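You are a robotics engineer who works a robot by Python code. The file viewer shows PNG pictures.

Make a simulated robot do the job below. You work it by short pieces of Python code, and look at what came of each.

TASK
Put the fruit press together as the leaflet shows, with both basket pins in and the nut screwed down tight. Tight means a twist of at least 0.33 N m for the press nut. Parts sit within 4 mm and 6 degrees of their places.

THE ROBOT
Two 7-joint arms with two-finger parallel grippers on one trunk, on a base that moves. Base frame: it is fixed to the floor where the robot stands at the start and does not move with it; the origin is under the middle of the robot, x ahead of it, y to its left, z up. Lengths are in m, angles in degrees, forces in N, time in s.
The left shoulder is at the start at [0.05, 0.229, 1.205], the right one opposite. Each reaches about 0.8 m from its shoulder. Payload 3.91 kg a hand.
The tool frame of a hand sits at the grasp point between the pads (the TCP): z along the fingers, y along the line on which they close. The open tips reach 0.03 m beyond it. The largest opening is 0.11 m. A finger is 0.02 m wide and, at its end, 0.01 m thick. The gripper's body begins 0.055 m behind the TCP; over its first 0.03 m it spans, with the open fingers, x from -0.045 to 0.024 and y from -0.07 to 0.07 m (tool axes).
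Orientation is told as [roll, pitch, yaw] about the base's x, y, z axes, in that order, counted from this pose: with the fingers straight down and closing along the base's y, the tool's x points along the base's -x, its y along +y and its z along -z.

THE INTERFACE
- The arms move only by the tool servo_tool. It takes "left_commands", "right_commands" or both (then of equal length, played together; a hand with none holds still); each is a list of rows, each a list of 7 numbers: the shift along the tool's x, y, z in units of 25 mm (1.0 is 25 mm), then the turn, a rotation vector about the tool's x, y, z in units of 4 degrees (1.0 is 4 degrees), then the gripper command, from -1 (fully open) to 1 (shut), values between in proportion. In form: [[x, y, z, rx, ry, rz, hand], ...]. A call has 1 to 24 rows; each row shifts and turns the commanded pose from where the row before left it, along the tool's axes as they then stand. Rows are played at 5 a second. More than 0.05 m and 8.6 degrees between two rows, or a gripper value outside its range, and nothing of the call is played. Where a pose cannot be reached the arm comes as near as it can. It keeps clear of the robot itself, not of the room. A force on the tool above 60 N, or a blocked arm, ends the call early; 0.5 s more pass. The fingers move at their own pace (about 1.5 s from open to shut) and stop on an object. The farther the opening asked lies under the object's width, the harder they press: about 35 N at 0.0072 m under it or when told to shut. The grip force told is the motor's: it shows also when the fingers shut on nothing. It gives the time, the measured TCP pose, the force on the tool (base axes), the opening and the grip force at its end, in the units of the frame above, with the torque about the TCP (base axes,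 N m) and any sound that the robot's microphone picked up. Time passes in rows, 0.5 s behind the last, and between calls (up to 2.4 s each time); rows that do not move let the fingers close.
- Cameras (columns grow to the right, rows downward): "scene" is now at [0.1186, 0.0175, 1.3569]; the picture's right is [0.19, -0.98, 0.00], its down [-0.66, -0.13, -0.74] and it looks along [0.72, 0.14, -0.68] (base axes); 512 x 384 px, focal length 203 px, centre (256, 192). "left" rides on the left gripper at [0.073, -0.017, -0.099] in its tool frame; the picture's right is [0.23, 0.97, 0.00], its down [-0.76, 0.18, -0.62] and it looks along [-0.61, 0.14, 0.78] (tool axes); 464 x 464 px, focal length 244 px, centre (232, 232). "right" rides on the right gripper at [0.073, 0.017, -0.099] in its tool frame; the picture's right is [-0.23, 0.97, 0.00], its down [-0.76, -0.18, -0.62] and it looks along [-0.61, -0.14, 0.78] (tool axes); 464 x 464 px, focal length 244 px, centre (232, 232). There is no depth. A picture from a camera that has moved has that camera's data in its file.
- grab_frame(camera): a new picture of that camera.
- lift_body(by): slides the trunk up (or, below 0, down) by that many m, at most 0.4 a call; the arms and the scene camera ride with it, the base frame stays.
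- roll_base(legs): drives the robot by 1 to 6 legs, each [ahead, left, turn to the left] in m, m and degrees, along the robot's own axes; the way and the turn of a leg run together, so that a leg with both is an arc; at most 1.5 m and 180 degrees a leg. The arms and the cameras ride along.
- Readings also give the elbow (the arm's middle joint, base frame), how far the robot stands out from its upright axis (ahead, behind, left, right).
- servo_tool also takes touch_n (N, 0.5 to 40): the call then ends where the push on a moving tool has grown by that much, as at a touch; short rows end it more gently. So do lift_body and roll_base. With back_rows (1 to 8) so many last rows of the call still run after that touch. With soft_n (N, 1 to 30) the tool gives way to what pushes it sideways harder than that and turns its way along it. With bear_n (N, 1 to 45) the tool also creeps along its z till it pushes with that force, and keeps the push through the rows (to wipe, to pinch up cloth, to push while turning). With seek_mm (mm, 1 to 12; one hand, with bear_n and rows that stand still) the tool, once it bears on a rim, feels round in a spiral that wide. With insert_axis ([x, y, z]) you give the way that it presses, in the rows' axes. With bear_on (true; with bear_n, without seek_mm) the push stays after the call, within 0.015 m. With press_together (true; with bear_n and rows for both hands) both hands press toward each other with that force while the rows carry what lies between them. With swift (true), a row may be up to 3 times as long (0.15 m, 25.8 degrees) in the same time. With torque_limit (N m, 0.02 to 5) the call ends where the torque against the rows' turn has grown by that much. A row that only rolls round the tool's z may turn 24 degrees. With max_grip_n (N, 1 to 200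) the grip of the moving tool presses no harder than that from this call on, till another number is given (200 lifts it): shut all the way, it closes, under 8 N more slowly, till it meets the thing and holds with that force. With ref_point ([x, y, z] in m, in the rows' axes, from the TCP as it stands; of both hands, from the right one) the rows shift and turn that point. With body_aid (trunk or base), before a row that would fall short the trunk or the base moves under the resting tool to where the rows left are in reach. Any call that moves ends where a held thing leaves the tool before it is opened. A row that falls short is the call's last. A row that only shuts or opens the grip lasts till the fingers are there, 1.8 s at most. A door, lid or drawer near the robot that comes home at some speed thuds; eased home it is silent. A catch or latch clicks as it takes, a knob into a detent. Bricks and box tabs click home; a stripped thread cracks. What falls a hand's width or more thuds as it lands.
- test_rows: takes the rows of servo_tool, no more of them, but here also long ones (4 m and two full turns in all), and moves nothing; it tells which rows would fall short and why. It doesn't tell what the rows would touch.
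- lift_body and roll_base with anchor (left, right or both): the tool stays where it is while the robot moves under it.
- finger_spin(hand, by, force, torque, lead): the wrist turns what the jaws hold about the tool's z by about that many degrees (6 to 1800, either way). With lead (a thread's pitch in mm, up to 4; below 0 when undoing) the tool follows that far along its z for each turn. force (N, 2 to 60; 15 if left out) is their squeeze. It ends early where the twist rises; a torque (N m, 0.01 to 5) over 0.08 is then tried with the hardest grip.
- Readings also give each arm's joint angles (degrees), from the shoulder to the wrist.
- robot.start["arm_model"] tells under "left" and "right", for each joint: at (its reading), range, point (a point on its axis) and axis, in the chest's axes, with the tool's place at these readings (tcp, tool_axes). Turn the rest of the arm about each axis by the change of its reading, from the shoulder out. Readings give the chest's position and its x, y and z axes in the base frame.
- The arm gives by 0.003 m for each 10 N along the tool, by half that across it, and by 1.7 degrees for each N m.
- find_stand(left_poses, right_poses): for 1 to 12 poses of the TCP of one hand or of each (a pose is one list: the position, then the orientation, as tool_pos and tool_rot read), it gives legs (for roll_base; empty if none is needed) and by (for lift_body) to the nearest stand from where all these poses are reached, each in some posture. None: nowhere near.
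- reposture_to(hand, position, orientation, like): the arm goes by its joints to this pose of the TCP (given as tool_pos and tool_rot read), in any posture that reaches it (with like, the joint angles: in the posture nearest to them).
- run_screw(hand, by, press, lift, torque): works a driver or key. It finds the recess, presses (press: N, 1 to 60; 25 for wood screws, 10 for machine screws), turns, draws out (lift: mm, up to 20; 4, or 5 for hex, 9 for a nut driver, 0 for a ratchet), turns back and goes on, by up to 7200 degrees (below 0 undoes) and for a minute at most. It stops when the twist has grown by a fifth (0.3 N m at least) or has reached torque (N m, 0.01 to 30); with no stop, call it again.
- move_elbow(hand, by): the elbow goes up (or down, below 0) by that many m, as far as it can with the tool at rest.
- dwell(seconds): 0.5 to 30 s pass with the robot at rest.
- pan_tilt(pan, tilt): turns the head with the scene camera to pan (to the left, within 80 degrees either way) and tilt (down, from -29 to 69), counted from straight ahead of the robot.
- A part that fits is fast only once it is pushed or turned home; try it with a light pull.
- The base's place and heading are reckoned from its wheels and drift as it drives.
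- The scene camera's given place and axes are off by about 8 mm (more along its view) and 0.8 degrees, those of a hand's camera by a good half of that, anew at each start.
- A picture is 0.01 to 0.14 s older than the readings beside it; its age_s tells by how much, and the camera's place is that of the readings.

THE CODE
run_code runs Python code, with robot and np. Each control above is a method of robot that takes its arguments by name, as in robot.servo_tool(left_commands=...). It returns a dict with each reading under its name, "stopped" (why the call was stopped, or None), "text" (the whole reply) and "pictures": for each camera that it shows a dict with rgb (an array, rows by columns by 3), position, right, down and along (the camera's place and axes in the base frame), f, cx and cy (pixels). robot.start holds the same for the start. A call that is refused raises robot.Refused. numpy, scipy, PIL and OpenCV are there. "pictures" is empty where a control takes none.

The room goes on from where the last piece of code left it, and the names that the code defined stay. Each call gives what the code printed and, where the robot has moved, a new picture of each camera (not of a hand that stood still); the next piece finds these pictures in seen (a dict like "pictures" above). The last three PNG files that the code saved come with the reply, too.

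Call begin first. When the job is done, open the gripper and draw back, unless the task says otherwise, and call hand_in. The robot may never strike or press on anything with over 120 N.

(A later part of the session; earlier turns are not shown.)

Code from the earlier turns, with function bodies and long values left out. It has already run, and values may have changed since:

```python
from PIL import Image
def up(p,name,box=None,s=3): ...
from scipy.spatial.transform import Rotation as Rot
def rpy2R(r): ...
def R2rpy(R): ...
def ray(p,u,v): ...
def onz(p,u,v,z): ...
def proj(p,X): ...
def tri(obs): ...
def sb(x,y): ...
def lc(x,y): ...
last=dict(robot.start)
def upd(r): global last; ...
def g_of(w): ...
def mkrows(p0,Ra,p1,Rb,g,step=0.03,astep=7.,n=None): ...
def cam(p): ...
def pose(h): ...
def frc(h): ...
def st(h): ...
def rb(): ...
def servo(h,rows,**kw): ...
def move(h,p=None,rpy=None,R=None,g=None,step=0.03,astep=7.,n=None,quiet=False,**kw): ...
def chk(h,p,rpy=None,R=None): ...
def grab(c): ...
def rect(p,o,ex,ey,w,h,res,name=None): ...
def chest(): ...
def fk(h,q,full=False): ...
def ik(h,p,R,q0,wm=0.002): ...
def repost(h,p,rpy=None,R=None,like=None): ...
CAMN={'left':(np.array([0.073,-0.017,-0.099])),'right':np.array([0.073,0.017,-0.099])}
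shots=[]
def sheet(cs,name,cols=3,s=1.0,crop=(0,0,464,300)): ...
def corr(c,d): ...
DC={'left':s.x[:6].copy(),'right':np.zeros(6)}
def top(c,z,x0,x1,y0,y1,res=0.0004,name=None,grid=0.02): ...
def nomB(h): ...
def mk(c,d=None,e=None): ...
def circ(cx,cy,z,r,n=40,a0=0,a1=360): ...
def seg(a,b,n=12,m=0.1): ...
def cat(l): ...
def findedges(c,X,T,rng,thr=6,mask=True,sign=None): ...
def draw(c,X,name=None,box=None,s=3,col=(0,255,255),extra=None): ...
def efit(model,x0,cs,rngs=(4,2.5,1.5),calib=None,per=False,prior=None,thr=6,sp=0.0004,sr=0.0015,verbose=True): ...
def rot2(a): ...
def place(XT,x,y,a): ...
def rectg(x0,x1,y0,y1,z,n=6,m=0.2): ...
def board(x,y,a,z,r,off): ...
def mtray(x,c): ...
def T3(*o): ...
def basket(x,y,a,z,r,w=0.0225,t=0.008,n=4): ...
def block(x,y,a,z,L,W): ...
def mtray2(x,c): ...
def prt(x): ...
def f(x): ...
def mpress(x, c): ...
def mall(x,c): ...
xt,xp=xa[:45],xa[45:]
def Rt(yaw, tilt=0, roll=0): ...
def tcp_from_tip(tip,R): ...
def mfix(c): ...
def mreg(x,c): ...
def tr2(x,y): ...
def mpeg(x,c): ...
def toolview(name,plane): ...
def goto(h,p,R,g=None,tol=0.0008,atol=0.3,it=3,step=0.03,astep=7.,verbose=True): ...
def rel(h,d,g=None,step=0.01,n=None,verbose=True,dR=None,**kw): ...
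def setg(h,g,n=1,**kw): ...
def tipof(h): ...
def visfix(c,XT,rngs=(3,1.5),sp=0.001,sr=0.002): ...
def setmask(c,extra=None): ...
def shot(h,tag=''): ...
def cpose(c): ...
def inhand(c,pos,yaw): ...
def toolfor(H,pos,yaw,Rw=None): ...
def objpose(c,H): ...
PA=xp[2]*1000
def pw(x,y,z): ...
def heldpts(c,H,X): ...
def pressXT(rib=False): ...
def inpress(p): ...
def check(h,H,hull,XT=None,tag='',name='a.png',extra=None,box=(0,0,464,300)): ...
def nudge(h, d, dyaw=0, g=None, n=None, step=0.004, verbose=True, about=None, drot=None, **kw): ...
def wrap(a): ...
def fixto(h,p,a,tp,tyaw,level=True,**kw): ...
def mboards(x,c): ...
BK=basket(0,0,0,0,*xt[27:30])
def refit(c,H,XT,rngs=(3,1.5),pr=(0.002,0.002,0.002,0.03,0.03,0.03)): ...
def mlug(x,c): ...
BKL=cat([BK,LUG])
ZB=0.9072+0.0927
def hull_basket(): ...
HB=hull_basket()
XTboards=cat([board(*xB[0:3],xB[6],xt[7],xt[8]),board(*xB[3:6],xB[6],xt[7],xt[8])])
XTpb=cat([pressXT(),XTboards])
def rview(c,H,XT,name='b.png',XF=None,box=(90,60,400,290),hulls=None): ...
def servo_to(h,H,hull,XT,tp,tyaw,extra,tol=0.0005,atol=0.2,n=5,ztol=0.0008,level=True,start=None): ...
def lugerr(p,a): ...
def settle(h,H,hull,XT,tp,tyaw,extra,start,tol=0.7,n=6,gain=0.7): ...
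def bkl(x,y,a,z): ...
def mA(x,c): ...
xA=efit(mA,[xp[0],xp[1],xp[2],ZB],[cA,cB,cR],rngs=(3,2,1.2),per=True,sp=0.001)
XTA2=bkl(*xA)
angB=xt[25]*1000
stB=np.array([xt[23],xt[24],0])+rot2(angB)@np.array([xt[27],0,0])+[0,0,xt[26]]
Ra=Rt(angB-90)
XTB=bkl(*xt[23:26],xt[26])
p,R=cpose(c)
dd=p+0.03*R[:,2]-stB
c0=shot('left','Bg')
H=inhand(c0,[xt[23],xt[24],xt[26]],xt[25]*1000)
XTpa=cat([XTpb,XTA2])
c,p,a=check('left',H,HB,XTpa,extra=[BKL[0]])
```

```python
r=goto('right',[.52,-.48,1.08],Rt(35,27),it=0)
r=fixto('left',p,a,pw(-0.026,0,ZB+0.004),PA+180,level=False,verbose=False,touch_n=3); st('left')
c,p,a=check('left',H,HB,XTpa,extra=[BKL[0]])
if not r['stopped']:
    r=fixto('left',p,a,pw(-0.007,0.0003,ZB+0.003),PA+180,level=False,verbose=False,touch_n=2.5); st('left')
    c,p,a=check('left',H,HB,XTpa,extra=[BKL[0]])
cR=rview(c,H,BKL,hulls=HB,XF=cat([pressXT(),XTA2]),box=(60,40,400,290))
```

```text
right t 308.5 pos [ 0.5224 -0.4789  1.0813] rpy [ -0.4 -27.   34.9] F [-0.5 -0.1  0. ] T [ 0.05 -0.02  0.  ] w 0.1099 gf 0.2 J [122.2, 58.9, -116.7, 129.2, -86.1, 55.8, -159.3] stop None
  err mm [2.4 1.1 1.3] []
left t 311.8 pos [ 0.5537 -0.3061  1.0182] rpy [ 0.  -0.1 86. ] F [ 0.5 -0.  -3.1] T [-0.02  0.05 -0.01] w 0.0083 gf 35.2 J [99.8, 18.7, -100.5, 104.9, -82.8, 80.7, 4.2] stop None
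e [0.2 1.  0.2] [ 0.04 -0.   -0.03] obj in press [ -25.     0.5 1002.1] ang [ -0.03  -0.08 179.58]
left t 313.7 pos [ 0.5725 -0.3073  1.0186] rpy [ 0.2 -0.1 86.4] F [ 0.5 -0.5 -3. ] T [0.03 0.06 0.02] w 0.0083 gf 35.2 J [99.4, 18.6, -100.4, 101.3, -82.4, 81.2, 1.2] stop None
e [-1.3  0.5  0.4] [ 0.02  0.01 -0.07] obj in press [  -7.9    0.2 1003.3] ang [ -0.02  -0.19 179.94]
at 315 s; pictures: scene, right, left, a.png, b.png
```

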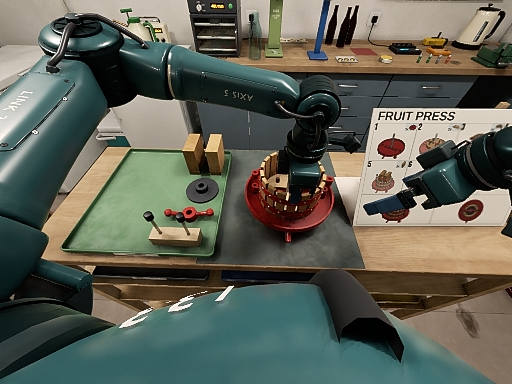

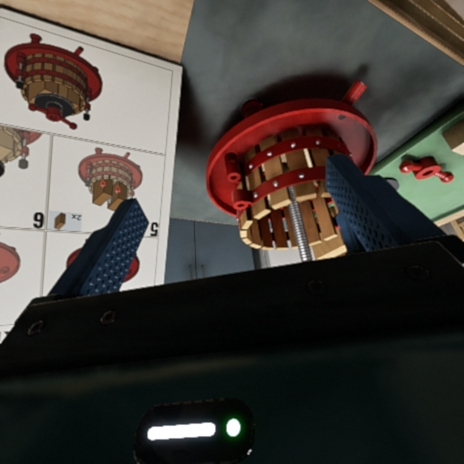

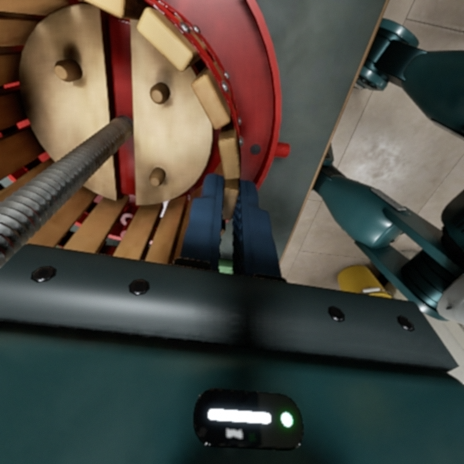

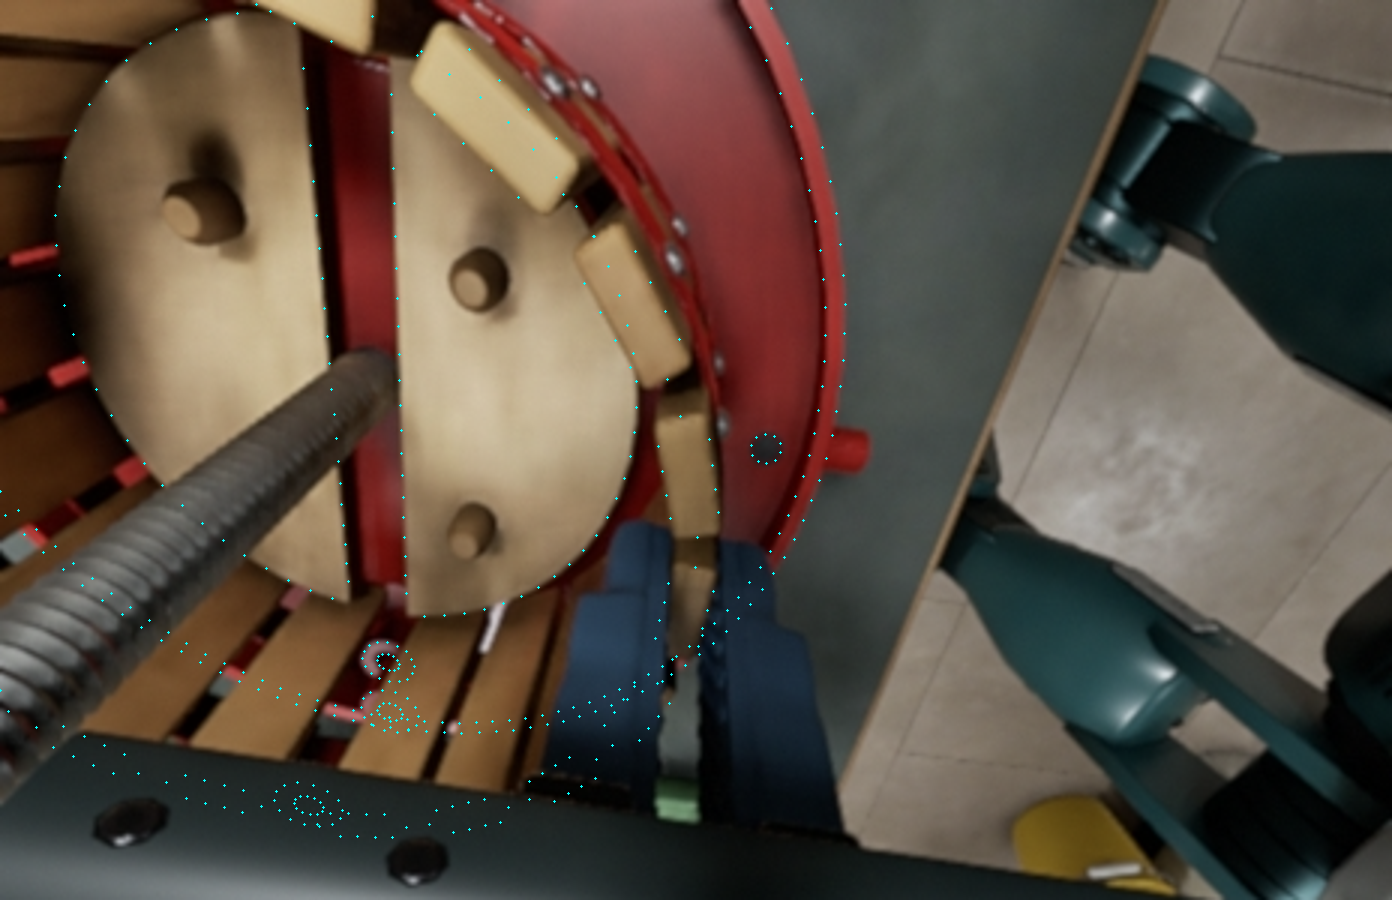

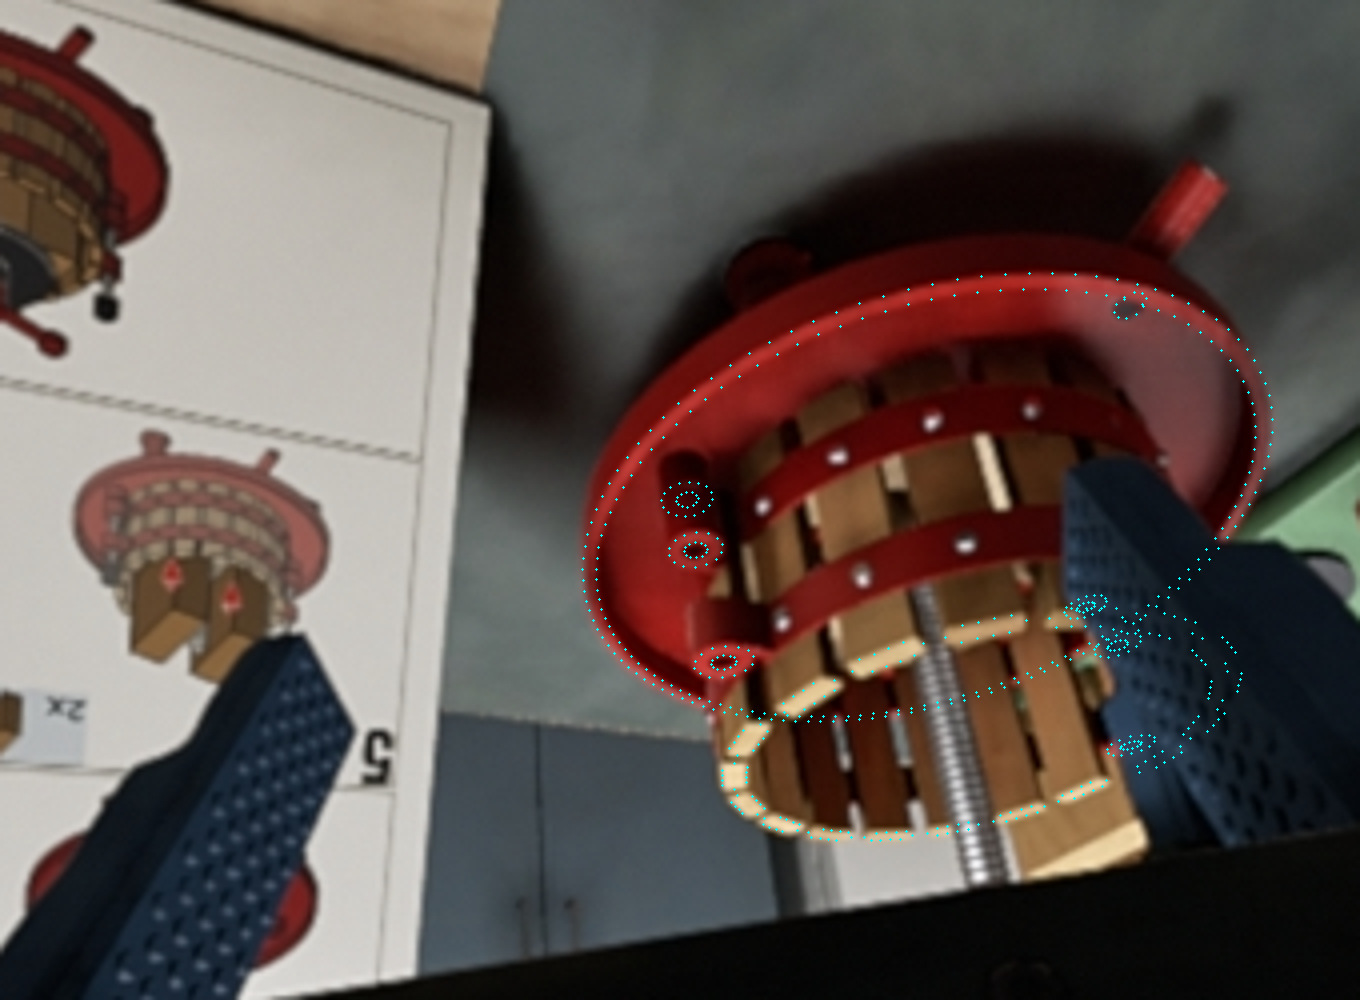

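```python
tgtB=pw(0.0002,0.0003,ZB+0.0012)
r=fixto('left',p,a,pw(-0.0008,0.0003,ZB+0.0015),PA+180,level=False,verbose=False,touch_n=2.5); st('left')
c,p,a=check('left',H,HB,XTpa,extra=[BKL[0]])
c,p,a=settle('left',H,HB,XTpa,tgtB,PA+180,[BKL[0]],(c,p,a),tol=0.7)
r=nudge('left',[0,0,-0.003],step=0.001,touch_n=2.5)
c,p,a=check('left',H,HB,XTpa,extra=[BKL[0]]); print(lugerr(p,a)); st('left')
cR=rview(c,H,BKL,hulls=HB,XF=cat([pressXT(),XTA2]),box=(180,80,400,260))
```

```text
left t 315.5 pos [ 0.577  -0.3078  1.0193] rpy [ 0.2 -0.2 86.4] F [-0.2 -0.3 -2. ] T [ 0.    0.06 -0.05] w 0.0083 gf 34.8 J [99.2, 18.5, -100.4, 99.9, -82.4, 81.4, -0.1] stop None
e [ 0.8  0.1 -0.2] [ 0.02 -0.01 -0.05] obj in press [  -0.7   -0.1 1003.3] ang [ -0.02  -0.17 179.96]
   lugs [[-0.8, -0.1], [-0.8, -0.1]] F [ 0.7 -0.5 -2.8]
e [-1.2  0.1  0.6] [ 0.02  0.02 -0.05] obj in press [  -0.5   -0.1 1001.2] ang [ -0.01  -0.2  179.97]
   lugs [[-0.6, -0.1], [-0.7, -0.1]] F [ 0.3 -0.6 -2.2]
e [0.3 0.5 0.5] [ 0.05 -0.02 -0.07] obj in press [   0.4    0.9 1001.4] ang [ -0.04  -0.16 179.94]
   lugs [[0.2, 0.9], [0.3, 1.0]] F [ 0.5 -0.4 -2.1]
e [ 0.3  1.2 -0.2] [ 0.05  0.03 -0.07] obj in press [  -0.4   -0.2 1000.6] ang [ -0.04  -0.22 179.94]
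   lugs [[-0.6, -0.2], [-0.5, -0.2]] F [ 0.6 -0.1 -2.3]
left t 320.1 pos [ 0.5796 -0.3075  1.0142] rpy [ 0.1 -0.1 86.4] F [ 0.6 -0.3 -1.1] T [ 0.    0.   -0.01] w 0.0083 gf 35.4 J [98.9, 18.5, -100.6, 99.8, -82.8, 81.1, -0.2] stop stopped in row 3 (left hand): the force on the tool changed by as much as was asked; the commanded pose now lies on the row's line, as far along as the tool got
["left joints allow a turn about the tool's z of: [170.0, -170.0]", 'stops so far: 1', "stopped in row 3 (left hand): the force on the tool changed by as much as was asked; the commanded pose now lies on the row's line, as far along as the tool got"]
e [-0.6  0.1  1.5] [ 0.02  0.   -0.07] obj in press [  0.2   0.1 999.9] ang [ -0.02  -0.18 179.95]
[[0.1 0.1]
 [0.1 0.1]]
left t 320.6 pos [ 0.5796 -0.3075  1.0143] rpy [ 0.2 -0.1 86.4] F [-0.1  1.  -1.7] T [-0.01  0.06  0.  ] w 0.0083 gf 35.2 J [98.9, 18.5, -100.6, 99.8, -82.8, 81.1, -0.2] stop None
at 321 s; pictures: scene, left, a.png, b.png
```

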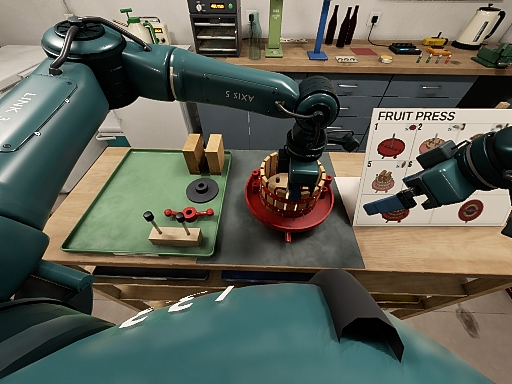

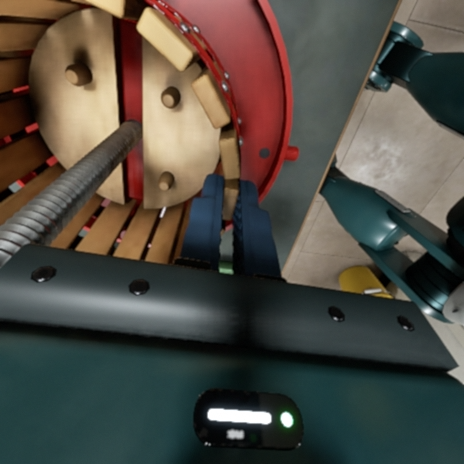

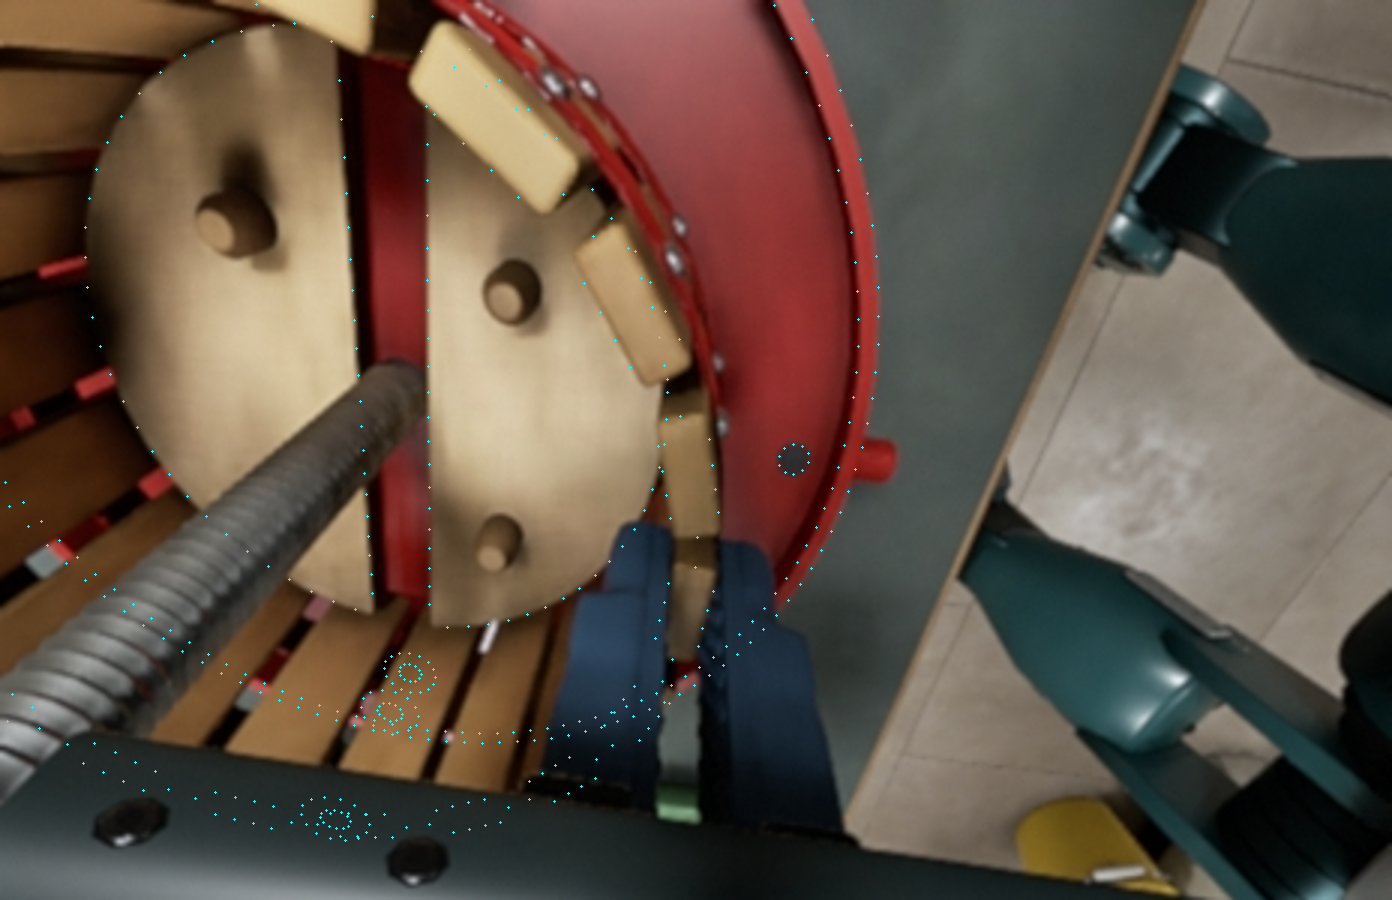

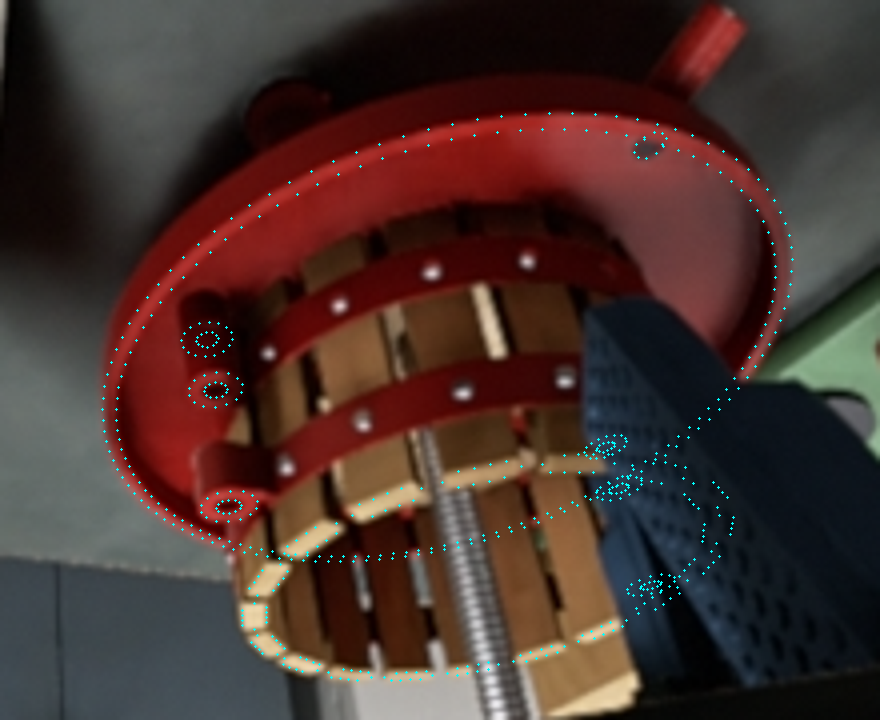

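```python
r=setg('left',g_of(0.022),n=3)
r=nudge('left',[0,0,0.03],step=0.008,verbose=False)
r=nudge('left',[0.0,0,0.09],step=0.02,verbose=False)
r=goto('right',[.46,-.54,1.12],Rt(0,10),it=0)
def camat(h,pos,R): return np.array(pos)-R@(CAMN[h]+DC[h][:3])
R=Rt(90,-12); r=goto('left',camat('left',pw(0,-0.094,1.235),R),R,it=1,g=-1); cA=shot('left','AB')
R=Rt(90,-12); r=goto('left',camat('left',pw(0,0.094,1.235),R),R,it=1); cB=shot('left','AB')
R=Rt(0,-5); r=goto('left',camat('left',pw(-0.08,0,1.24),R),R,it=0); cC=shot('left','AB')
def mAB(x,c): return cat([bkl(*x[:3],x[6]),bkl(*x[3:6],x[6]),pressXT(),XTboards])
xAB=efit(mAB,np.r_[xA[:3],xp[0],xp[1],xp[2]+.18,ZB],[cA,cB,cC],rngs=(3,2,1.2),per=True,sp=0.001)
for o in(0,3): print(inpress([xAB[o],xAB[o+1],xAB[6]])*1000,xAB[o+2]*1000-PA,lugerr(np.array([xAB[o],xAB[o+1],xAB[6]]),[0,0,xAB[o+2]*1000]).tolist())
def around(c,X,half=22,s=12,pts=None):
    u,v=np.round(proj(mk(c),np.array(X))).astype(int); return draw(c,pts,s=s,box=(u-half,v-half,u+half,v+half))
Image.fromarray(np.hstack([around(cA,pw(0,-.094,.98)),around(cB,pw(0,.094,.98))])).save('b.png')
draw(cC,mAB(xAB,None)[0],'a.png',s=3);
```

```text
left t 322.0 pos [ 0.5797 -0.3076  1.0143] rpy [ 0.1 -0.1 86.8] F [0.7 0.3 0.3] T [ 0.    0.   -0.02] w 0.0221 gf 0.1 J [98.9, 18.5, -100.6, 99.7, -82.8, 81.1, 0.2] stop None
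right t 326.3 pos [ 0.4582 -0.5404  1.1206] rpy [ 0.2 -9.9 -0.3] F [-0.1  0.8 -0.1] T [-0.02 -0.01  0.  ] w 0.1099 gf 0.0 J [135.4, 63.4, -118.1, 130.4, -74.3, 81.5, -130.8] stop None
  err mm [-1.8 -0.4  0.6] []
left t 328.6 pos [ 0.6342 -0.3577  1.1201] rpy [ 0.2 12.2 89.9] F [ 0.6 -0.8  0.2] T [ 0.03  0.02 -0.01] w 0.11 gf 0.0 J [104.0, 15.3, -90.8, 82.7, -74.9, 82.6, -8.8] stop None
  err mm [-0.9 -2.7 -1.1] []
left t 332.0 pos [ 0.647  -0.1654  1.1208] rpy [ 0.  11.6 90.1] F [0.  0.5 0.5] T [-0.02  0.01  0.03] w 0.11 gf 0.0 J [103.8, 48.8, -89.8, 104.7, -74.4, 87.0, -19.6] stop None
  err mm [ 0.5  2.  -0.4] []
left t 335.5 pos [ 0.6385 -0.2929  1.1327] rpy [-0.1  5.  -0.2] F [-0.4 -0.4 -0.3] T [ 0.02 -0.05  0.  ] w 0.11 gf 0.1 J [101.8, 18.7, -85.7, 81.6, -75.1, 100.5, -101.7] stop None
  err mm [-0.3 -0.4 -0.5] []
rng 3 n 1450 med 0.215 inl 0.83
rng 2 n 1353 med 0.186 inl 0.89
rng 1.2 n 1224 med 0.164 inl 0.99
[  -0.0196    0.8068 1000.2231] -0.06712356059873015 [[0.1, 0.8], [-0.1, 0.8]]
[  -0.0693    0.1951 1000.2231] 180.03471671390358 [[-0.0, 0.2], [-0.1, 0.2]]
at 336 s; pictures: scene, right, left, b.png, a.png
```

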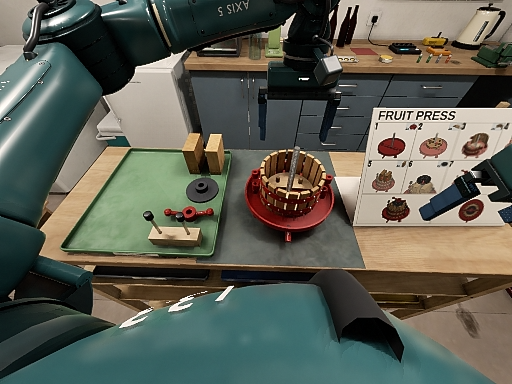

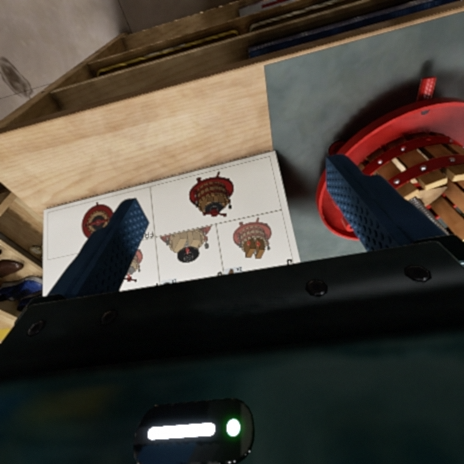

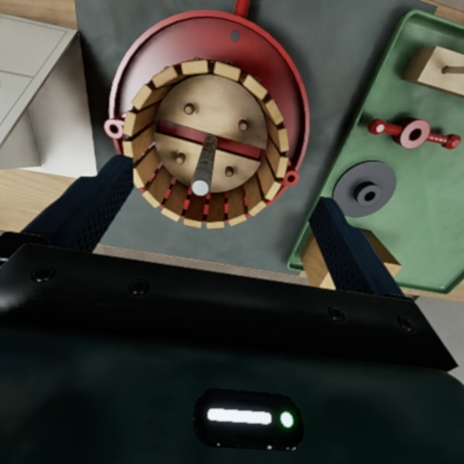

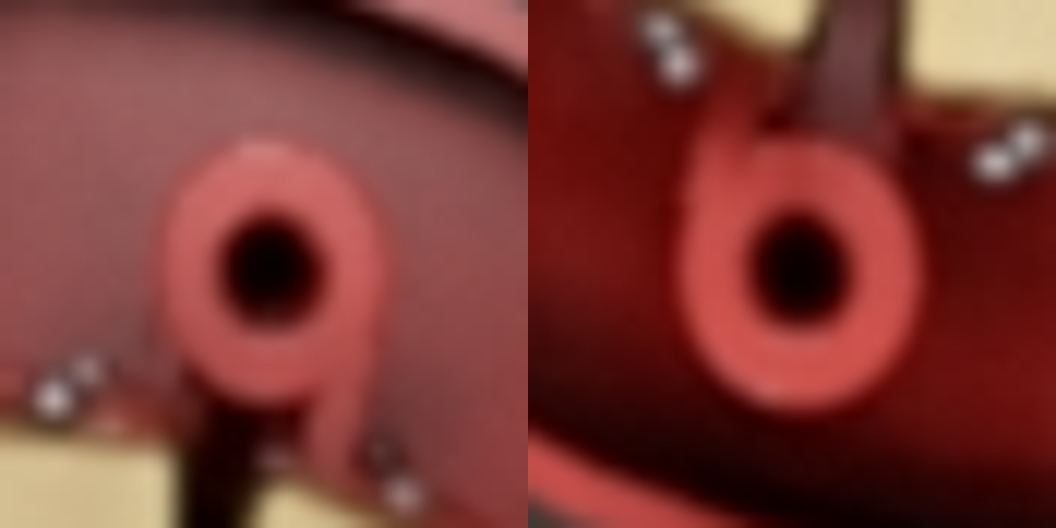

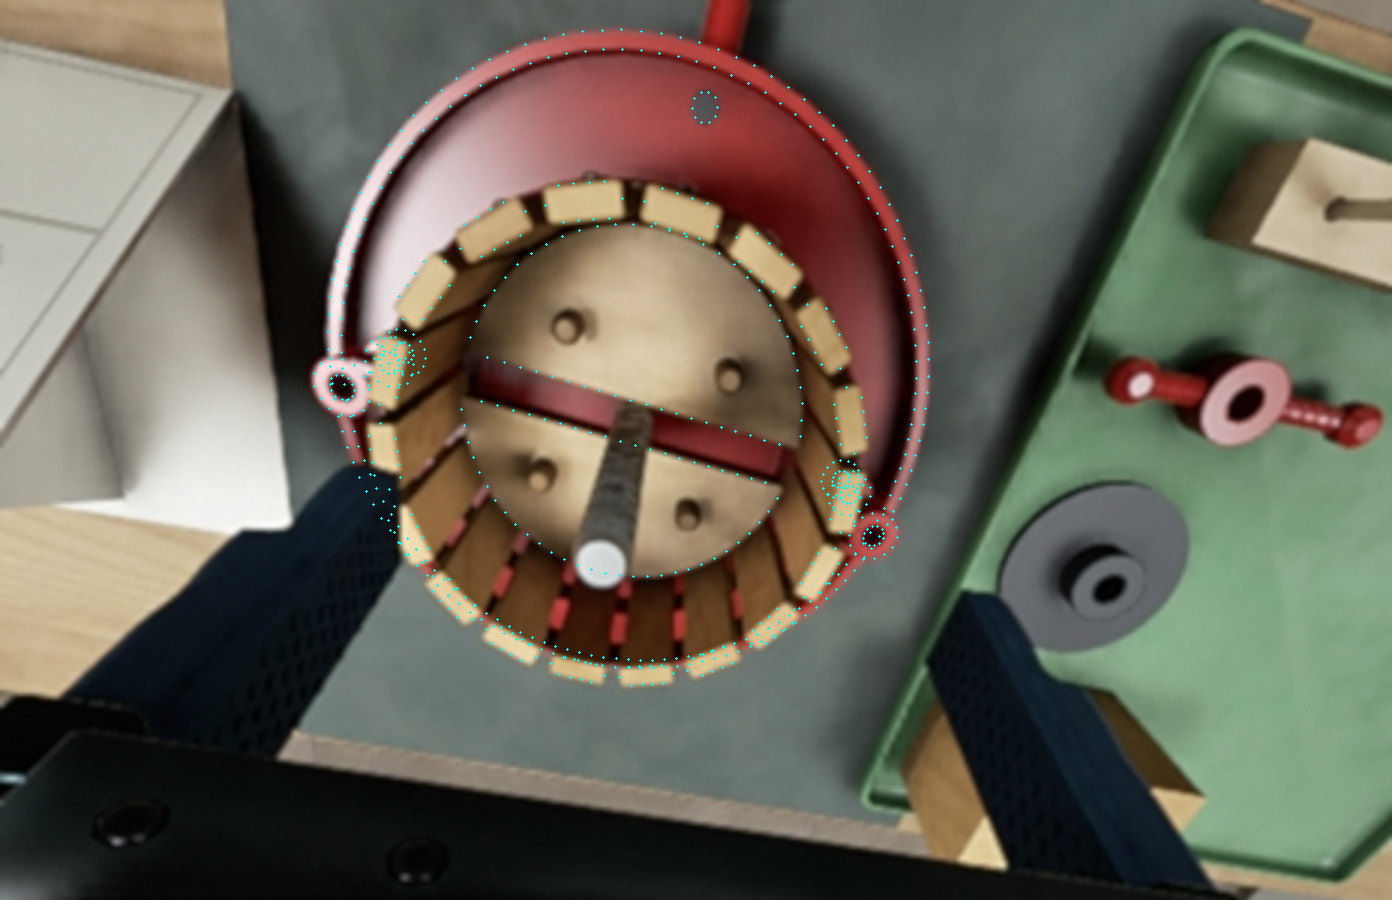

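```python
XTA2=bkl(*xAB[:3],xAB[6]);XTB2=bkl(*xAB[3:6],xAB[6])
for p_ in([.524,-.057,.995],[.524,.013,.995],[.524,.013,1.10]):
  for yaw in(90,270):
    q0=np.array(last['left_joint angles']);q0[6]=-110+yaw
    q,e,ea=ik('left',np.array(p_),Rt(yaw),q0); print(p_,yaw,np.round(q),round(e,4),round(ea,1))
r=goto('left',[.57,-.12,1.13],Rt(60),it=0,g=g_of(0.04))
r=goto('left',[.53,-.075,1.07],Rt(90),it=0); cA=shot('left','pins'); visfix(cA,cat([block(*xt[39:45]),mtray(xt,None)[0][100:].reshape(-1,3) is not None and circ(*xt[9:13]),circ(*xt[15:19])]))
draw(cA,block(*xt[39:45])[0],'a.png',s=3);
```

```text
[0.524, -0.057, 0.995] 90 [ 88.  72. -93. 138. -94.  87. -10.] 0.0 0.0
[0.524, -0.057, 0.995] 270 [ 86.  72. -90. 138. -94.  88. 170.] 0.0 0.0
[0.524, 0.013, 0.995] 90 [ 62.  87. -66. 138. -94.  88. -26.] 0.0 0.0
[0.524, 0.013, 0.995] 270 [ 61.  87. -65. 138. -94.  88. 154.] 0.0 0.0
[0.524, 0.013, 1.1] 90 [100.  85. -80. 135. -75. 103. -25.] 0.0 0.0
[0.524, 0.013, 1.1] 270 [102.  85. -82. 135. -75. 103. 155.] 0.0 0.0
left t 338.2 pos [ 0.5702 -0.1206  1.1311] rpy [-0.1  0.2 60.1] F [ 0.3 -0.6  0.2] T [-0.02 -0.   -0.01] w 0.0407 gf 0.0 J [109.8, 54.2, -89.4, 120.6, -71.4, 98.2, -38.6] stop None
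  err mm [ 0.2 -0.6  1.1] []
left t 339.6 pos [ 0.531  -0.0722  1.07  ] rpy [-0.2 -0.3 89.9] F [-0.4  0.3 -0.6] T [ 0.    0.   -0.01] w 0.0407 gf 0.0 J [105.2, 67.1, -93.9, 134.5, -78.9, 93.3, -9.1] stop None
  err mm [1.  2.8 0. ] []
at 340 s; pictures: scene, left, a.png
```

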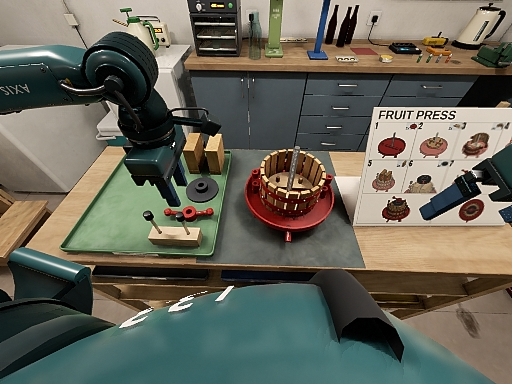

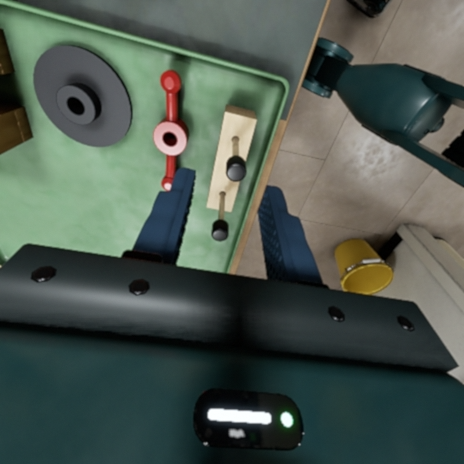

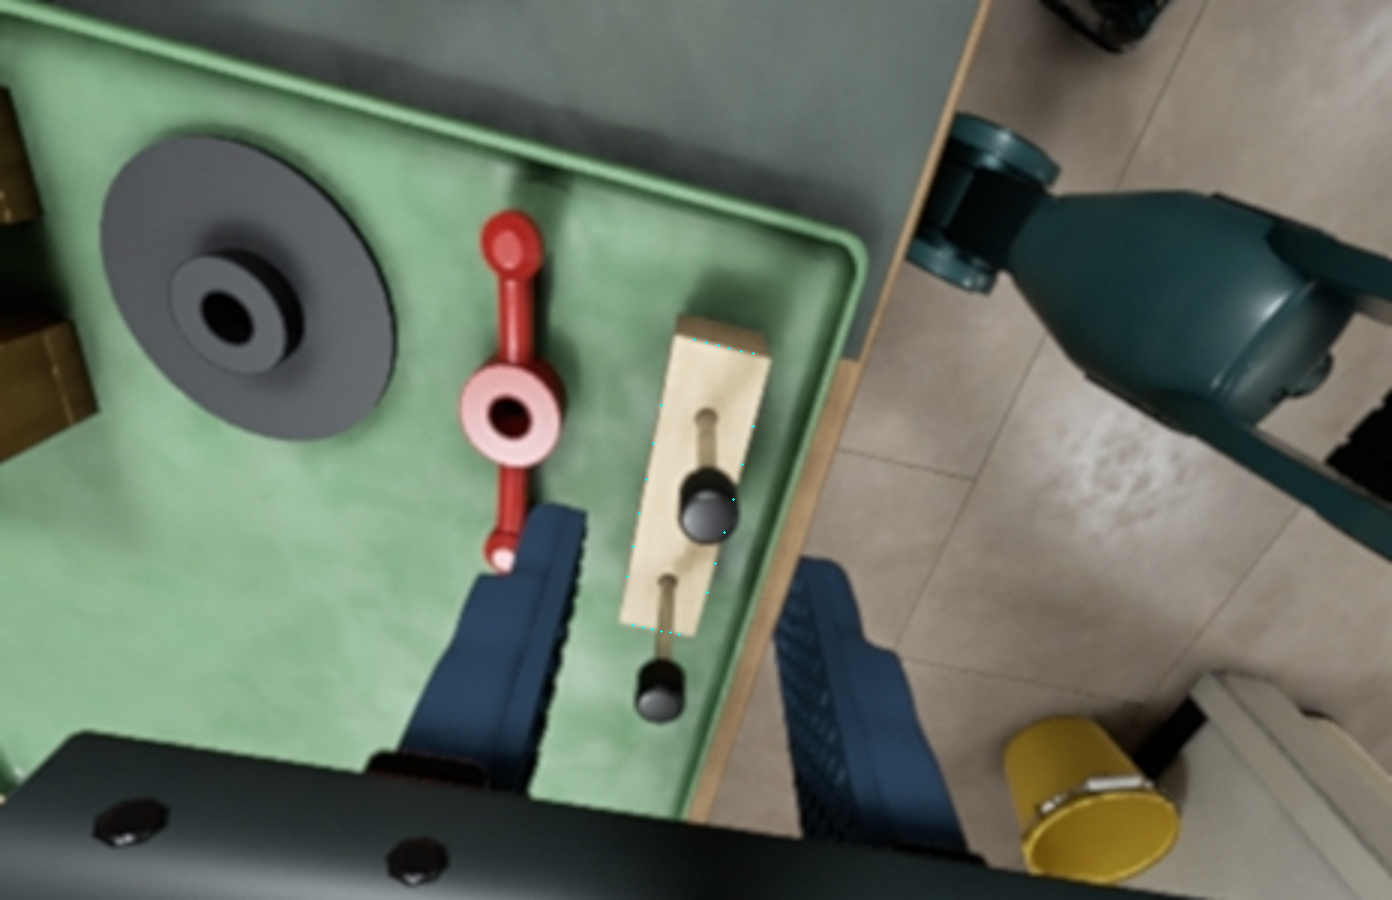

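```python
XTtr=cat([block(*xt[39:45]),circ(*xt[9:13]),circ(xt[9],xt[10],xt[13],xt[14],20),circ(*xt[15:19],20)])
r=goto('left',[.54,-.045,1.06],Rt(10),it=0); cB=shot('left','pins'); visfix(cB,XTtr)
def campos(c): return mk(c)['position']
def sil(c,a,b,r,n=6,m=0.1):
    a=np.array(a,float);b=np.array(b,float); d=(b-a)/np.linalg.norm(b-a); v=campos(c)-a; v=v-d*(v@d); D=np.linalg.norm(v); v/=D; w=np.cross(d,v)
    o1=r*(r/D)*v; s_=r*np.sqrt(1-(r/D)**2)
    return cat([seg(a+o1+sg*s_*w,b+o1+sg*s_*w,n,m) for sg in(1,-1)])
def arc(c,cen,r,far,n=7,span=70):
    v=campos(c)-np.array(cen); a=np.degrees(np.arctan2(v[1],v[0]))+(180 if far else 0)
    return circ(cen[0],cen[1],cen[2],r,n,a-span,a+span)
def pinm(c,b,t,rs,rk,hk,zb=0.9002):
    b=np.array([b[0],b[1],zb]);t=np.array(t);d=(t-b)/np.linalg.norm(t-b)
    return cat([sil(c,b+d*0.004,b+d*0.035,rs,8),sil(c,t-d*hk,t-d*0.003,rk,4,0.15),arc(c,t-d*0.0015,rk-0.0005,True),arc(c,t-d*hk,rk,False,6,75)])
def mpins(x,c): return cat([pinm(c,x[0:2],[x[2],x[3],x[8]],*x[9:12]),pinm(c,x[4:6],[x[6],x[7],x[8]],*x[9:12])])
xpin=efit(mpins,[.5236,-.0577,.5236,-.0577,.524,.0122,.524,.0122,.9815,.003,.009,.02],[cA,cB,shots[26],shots[28]],rngs=(2.5,1.5,1.2),prior=[.002]*8+[.004,.001,.002,.004]); print(xpin)
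Image.fromarray(np.hstack([around(cA,[.524,-.022,.95],60,5,mpins(xpin,cA)[0]),around(cB,[.524,-.022,.95],60,5,mpins(xpin,cB)[0])])).save('a.png')
draw(cB,mpins(xpin,cB)[0],'b.png',s=3);
```

```text
left t 342.8 pos [ 0.5397 -0.0475  1.0579] rpy [ 0.2  0.1 10. ] F [ 0.2 -0.1  0.7] T [-0.05 -0.01 -0.03] w 0.0407 gf 0.1 J [100.3, 72.6, -92.2, 134.1, -82.5, 93.4, -94.9] stop None
  err mm [-0.3 -2.5 -2.1] []
rng 2.5 n 260 med 0.141 inl 0.92
rng 1.5 n 243 med 0.152 inl 0.98
rng 1.2 n 235 med 0.149 inl 1.0
[ 0.5234 -0.0577  0.5237 -0.0578  0.524   0.0122  0.5244  0.0121  0.984
  0.0033  0.0084  0.0254]
at 343 s; pictures: scene, left, a.png, b.png
```

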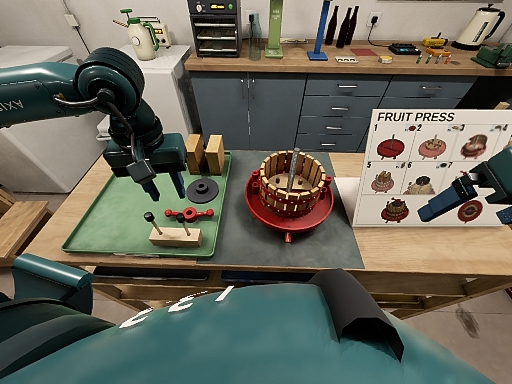

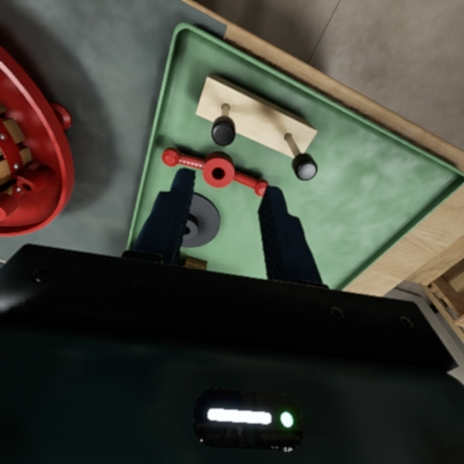

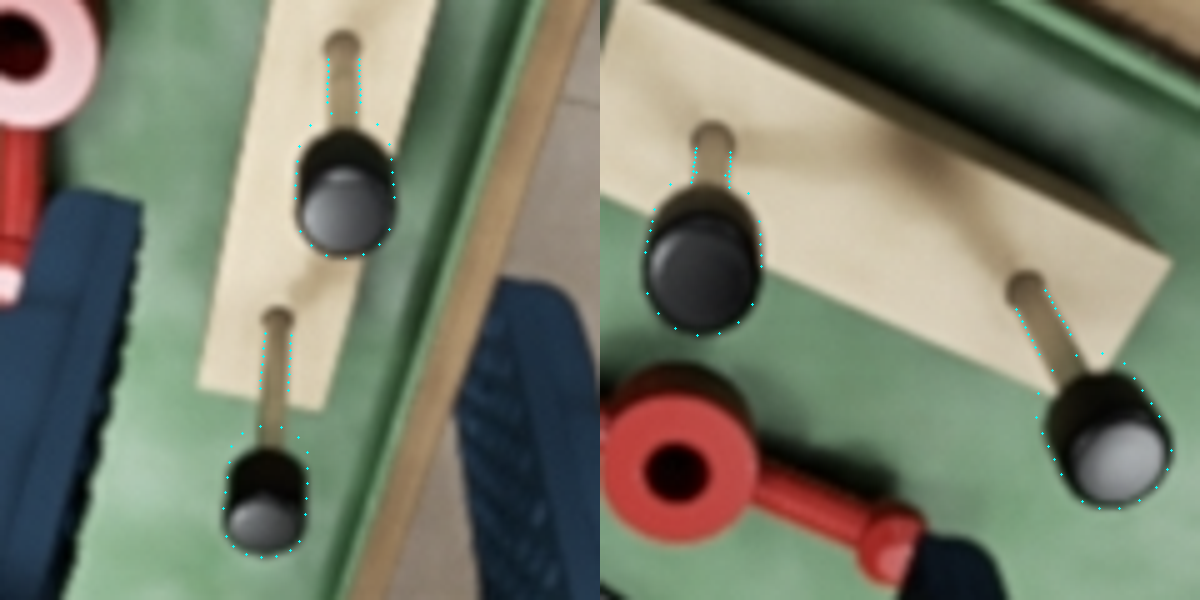

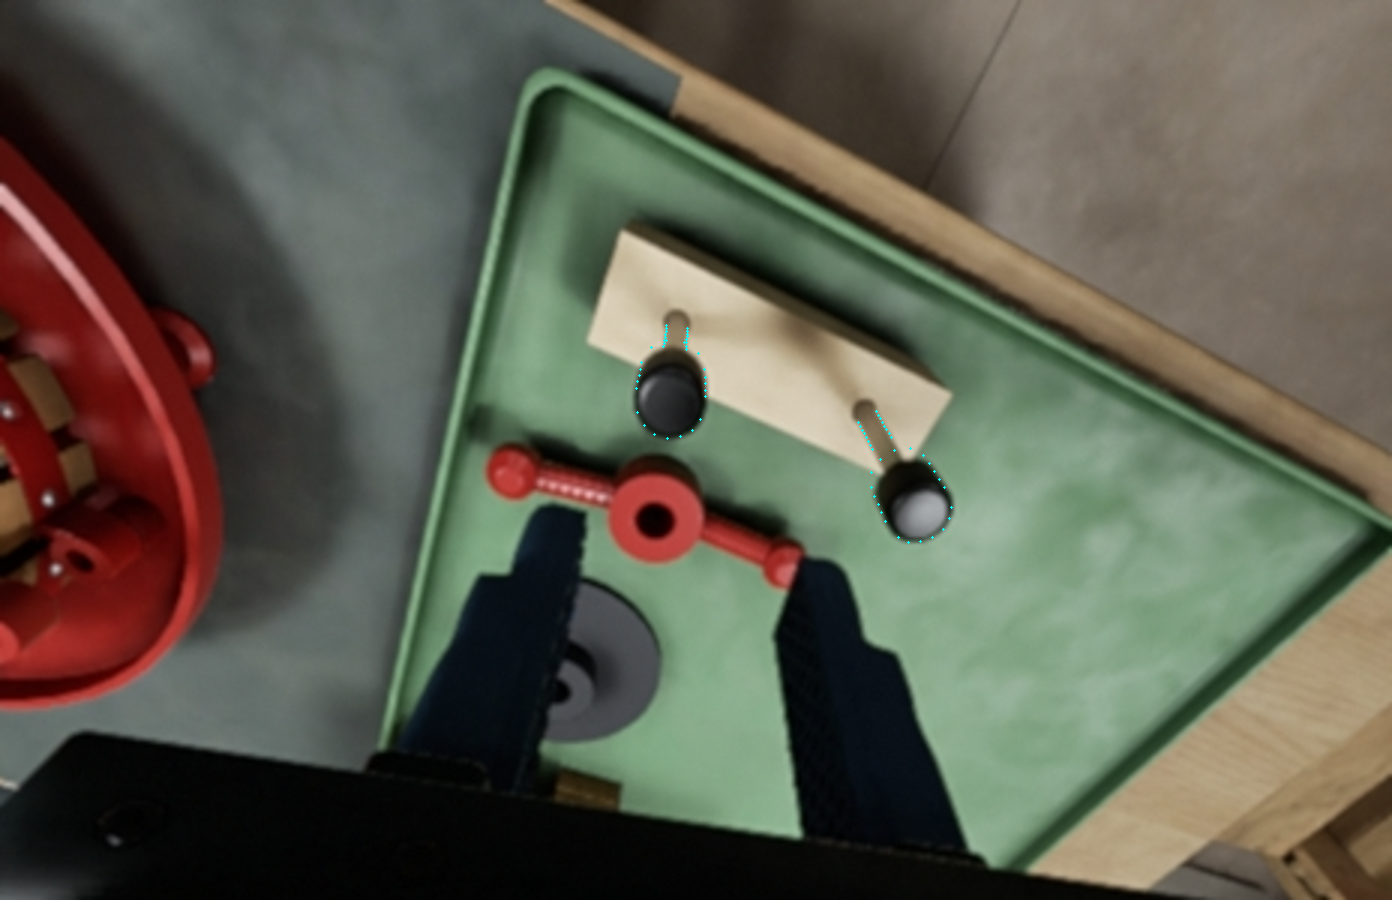

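```python
def vgoto(h,tipt,R,XTf,tol=0.0007,n=4,tag='',guard=None):
    for k in range(n+1):
        c=shot(h,tag); visfix(c,XTf(c) if callable(XTf) else XTf,rngs=(4,2,1.2)); p,Rm=cpose(c); tip=p+0.03*Rm[:,2]; d=np.array(tipt)-tip
        dr=Rot.from_matrix(R@Rm.T).as_euler('xyz',degrees=True)
        print('  tip err',np.round(-d*1000,1),np.round(-dr,2),'F',np.round(frc(h),1))
        if k==n or (np.linalg.norm(d[:2])<tol and abs(d[2])<0.0015 and abs(dr).max()<0.4): break
        kw={} if guard is None else dict(touch_n=guard)
        r=nudge(h,d*(1 if np.linalg.norm(d)>0.003 else 0.75),drot=dr if abs(dr).max()>0.3 else [0,0,0],about=tip,verbose=False,step=0.006,**kw)
        if r['stopped']: print(r['stopped']); 
    return c
pin1=np.array([.5236,-.0578,.983]);pin2=np.array([.5242,.0121,.983])
Ra=Rt(90)
r=goto('left',pin1+[0,0,0.06],Ra,it=0,g=g_of(0.032))
r=goto('left',pin1+[0,0,0.036],Ra,it=0)
c=vgoto('left',pin1+[0,0,0.005],Ra,XTtr,tol=0.0015,n=1)
c=vgoto('left',pin1+[0,0,-0.019],Ra,XTtr,tol=0.0007,n=4,guard=3)
draw(c,np.vstack([XTtr[0],mpins(xpin,c)[0]]),'a.png',s=3);
```

```text
left t 346.0 pos [ 0.5238 -0.0576  1.0447] rpy [ 0.2 -0.1 90. ] F [ 0.  -0.8 -0.1] T [ 0.03 -0.   -0.02] w 0.0326 gf 0.1 J [103.0, 71.3, -96.5, 137.3, -82.7, 91.1, -10.7] stop None
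  err mm [0.2 0.2 1.7] []
left t 346.7 pos [ 0.5223 -0.0577  1.0192] rpy [-0.2  0.2 89.9] F [-0.2  0.4 -0.1] T [-0.02 -0.03  0.03] w 0.0326 gf 0.0 J [99.3, 71.8, -98.5, 138.1, -87.9, 87.8, -10.6] stop None
  err mm [-1.3  0.1  0.2] []
  tip err [ 0.2 -0.1  2.6] [-0.19  0.06 -0.01] F [ 0.9 -0.6 -0.1]
  tip err [-1.  -0.  -0.7] [-0.18 -0.07 -0.07] F [ 0.2 -0.4  0. ]
  tip err [-0.9 -0.  23.4] [-0.18 -0.07 -0.07] F [ 0.3 -0.6  0.2]
  tip err [ 0.4 -0.6 -0.4] [-0.18 -0.08 -0.09] F [-0.3  0.4 -0.7]
  tip err [ 0.1  0.4 -0.3] [-0.18 -0.08 -0.09] F [-1.  -0.   0.5]
at 352 s; pictures: scene, left, a.png
```

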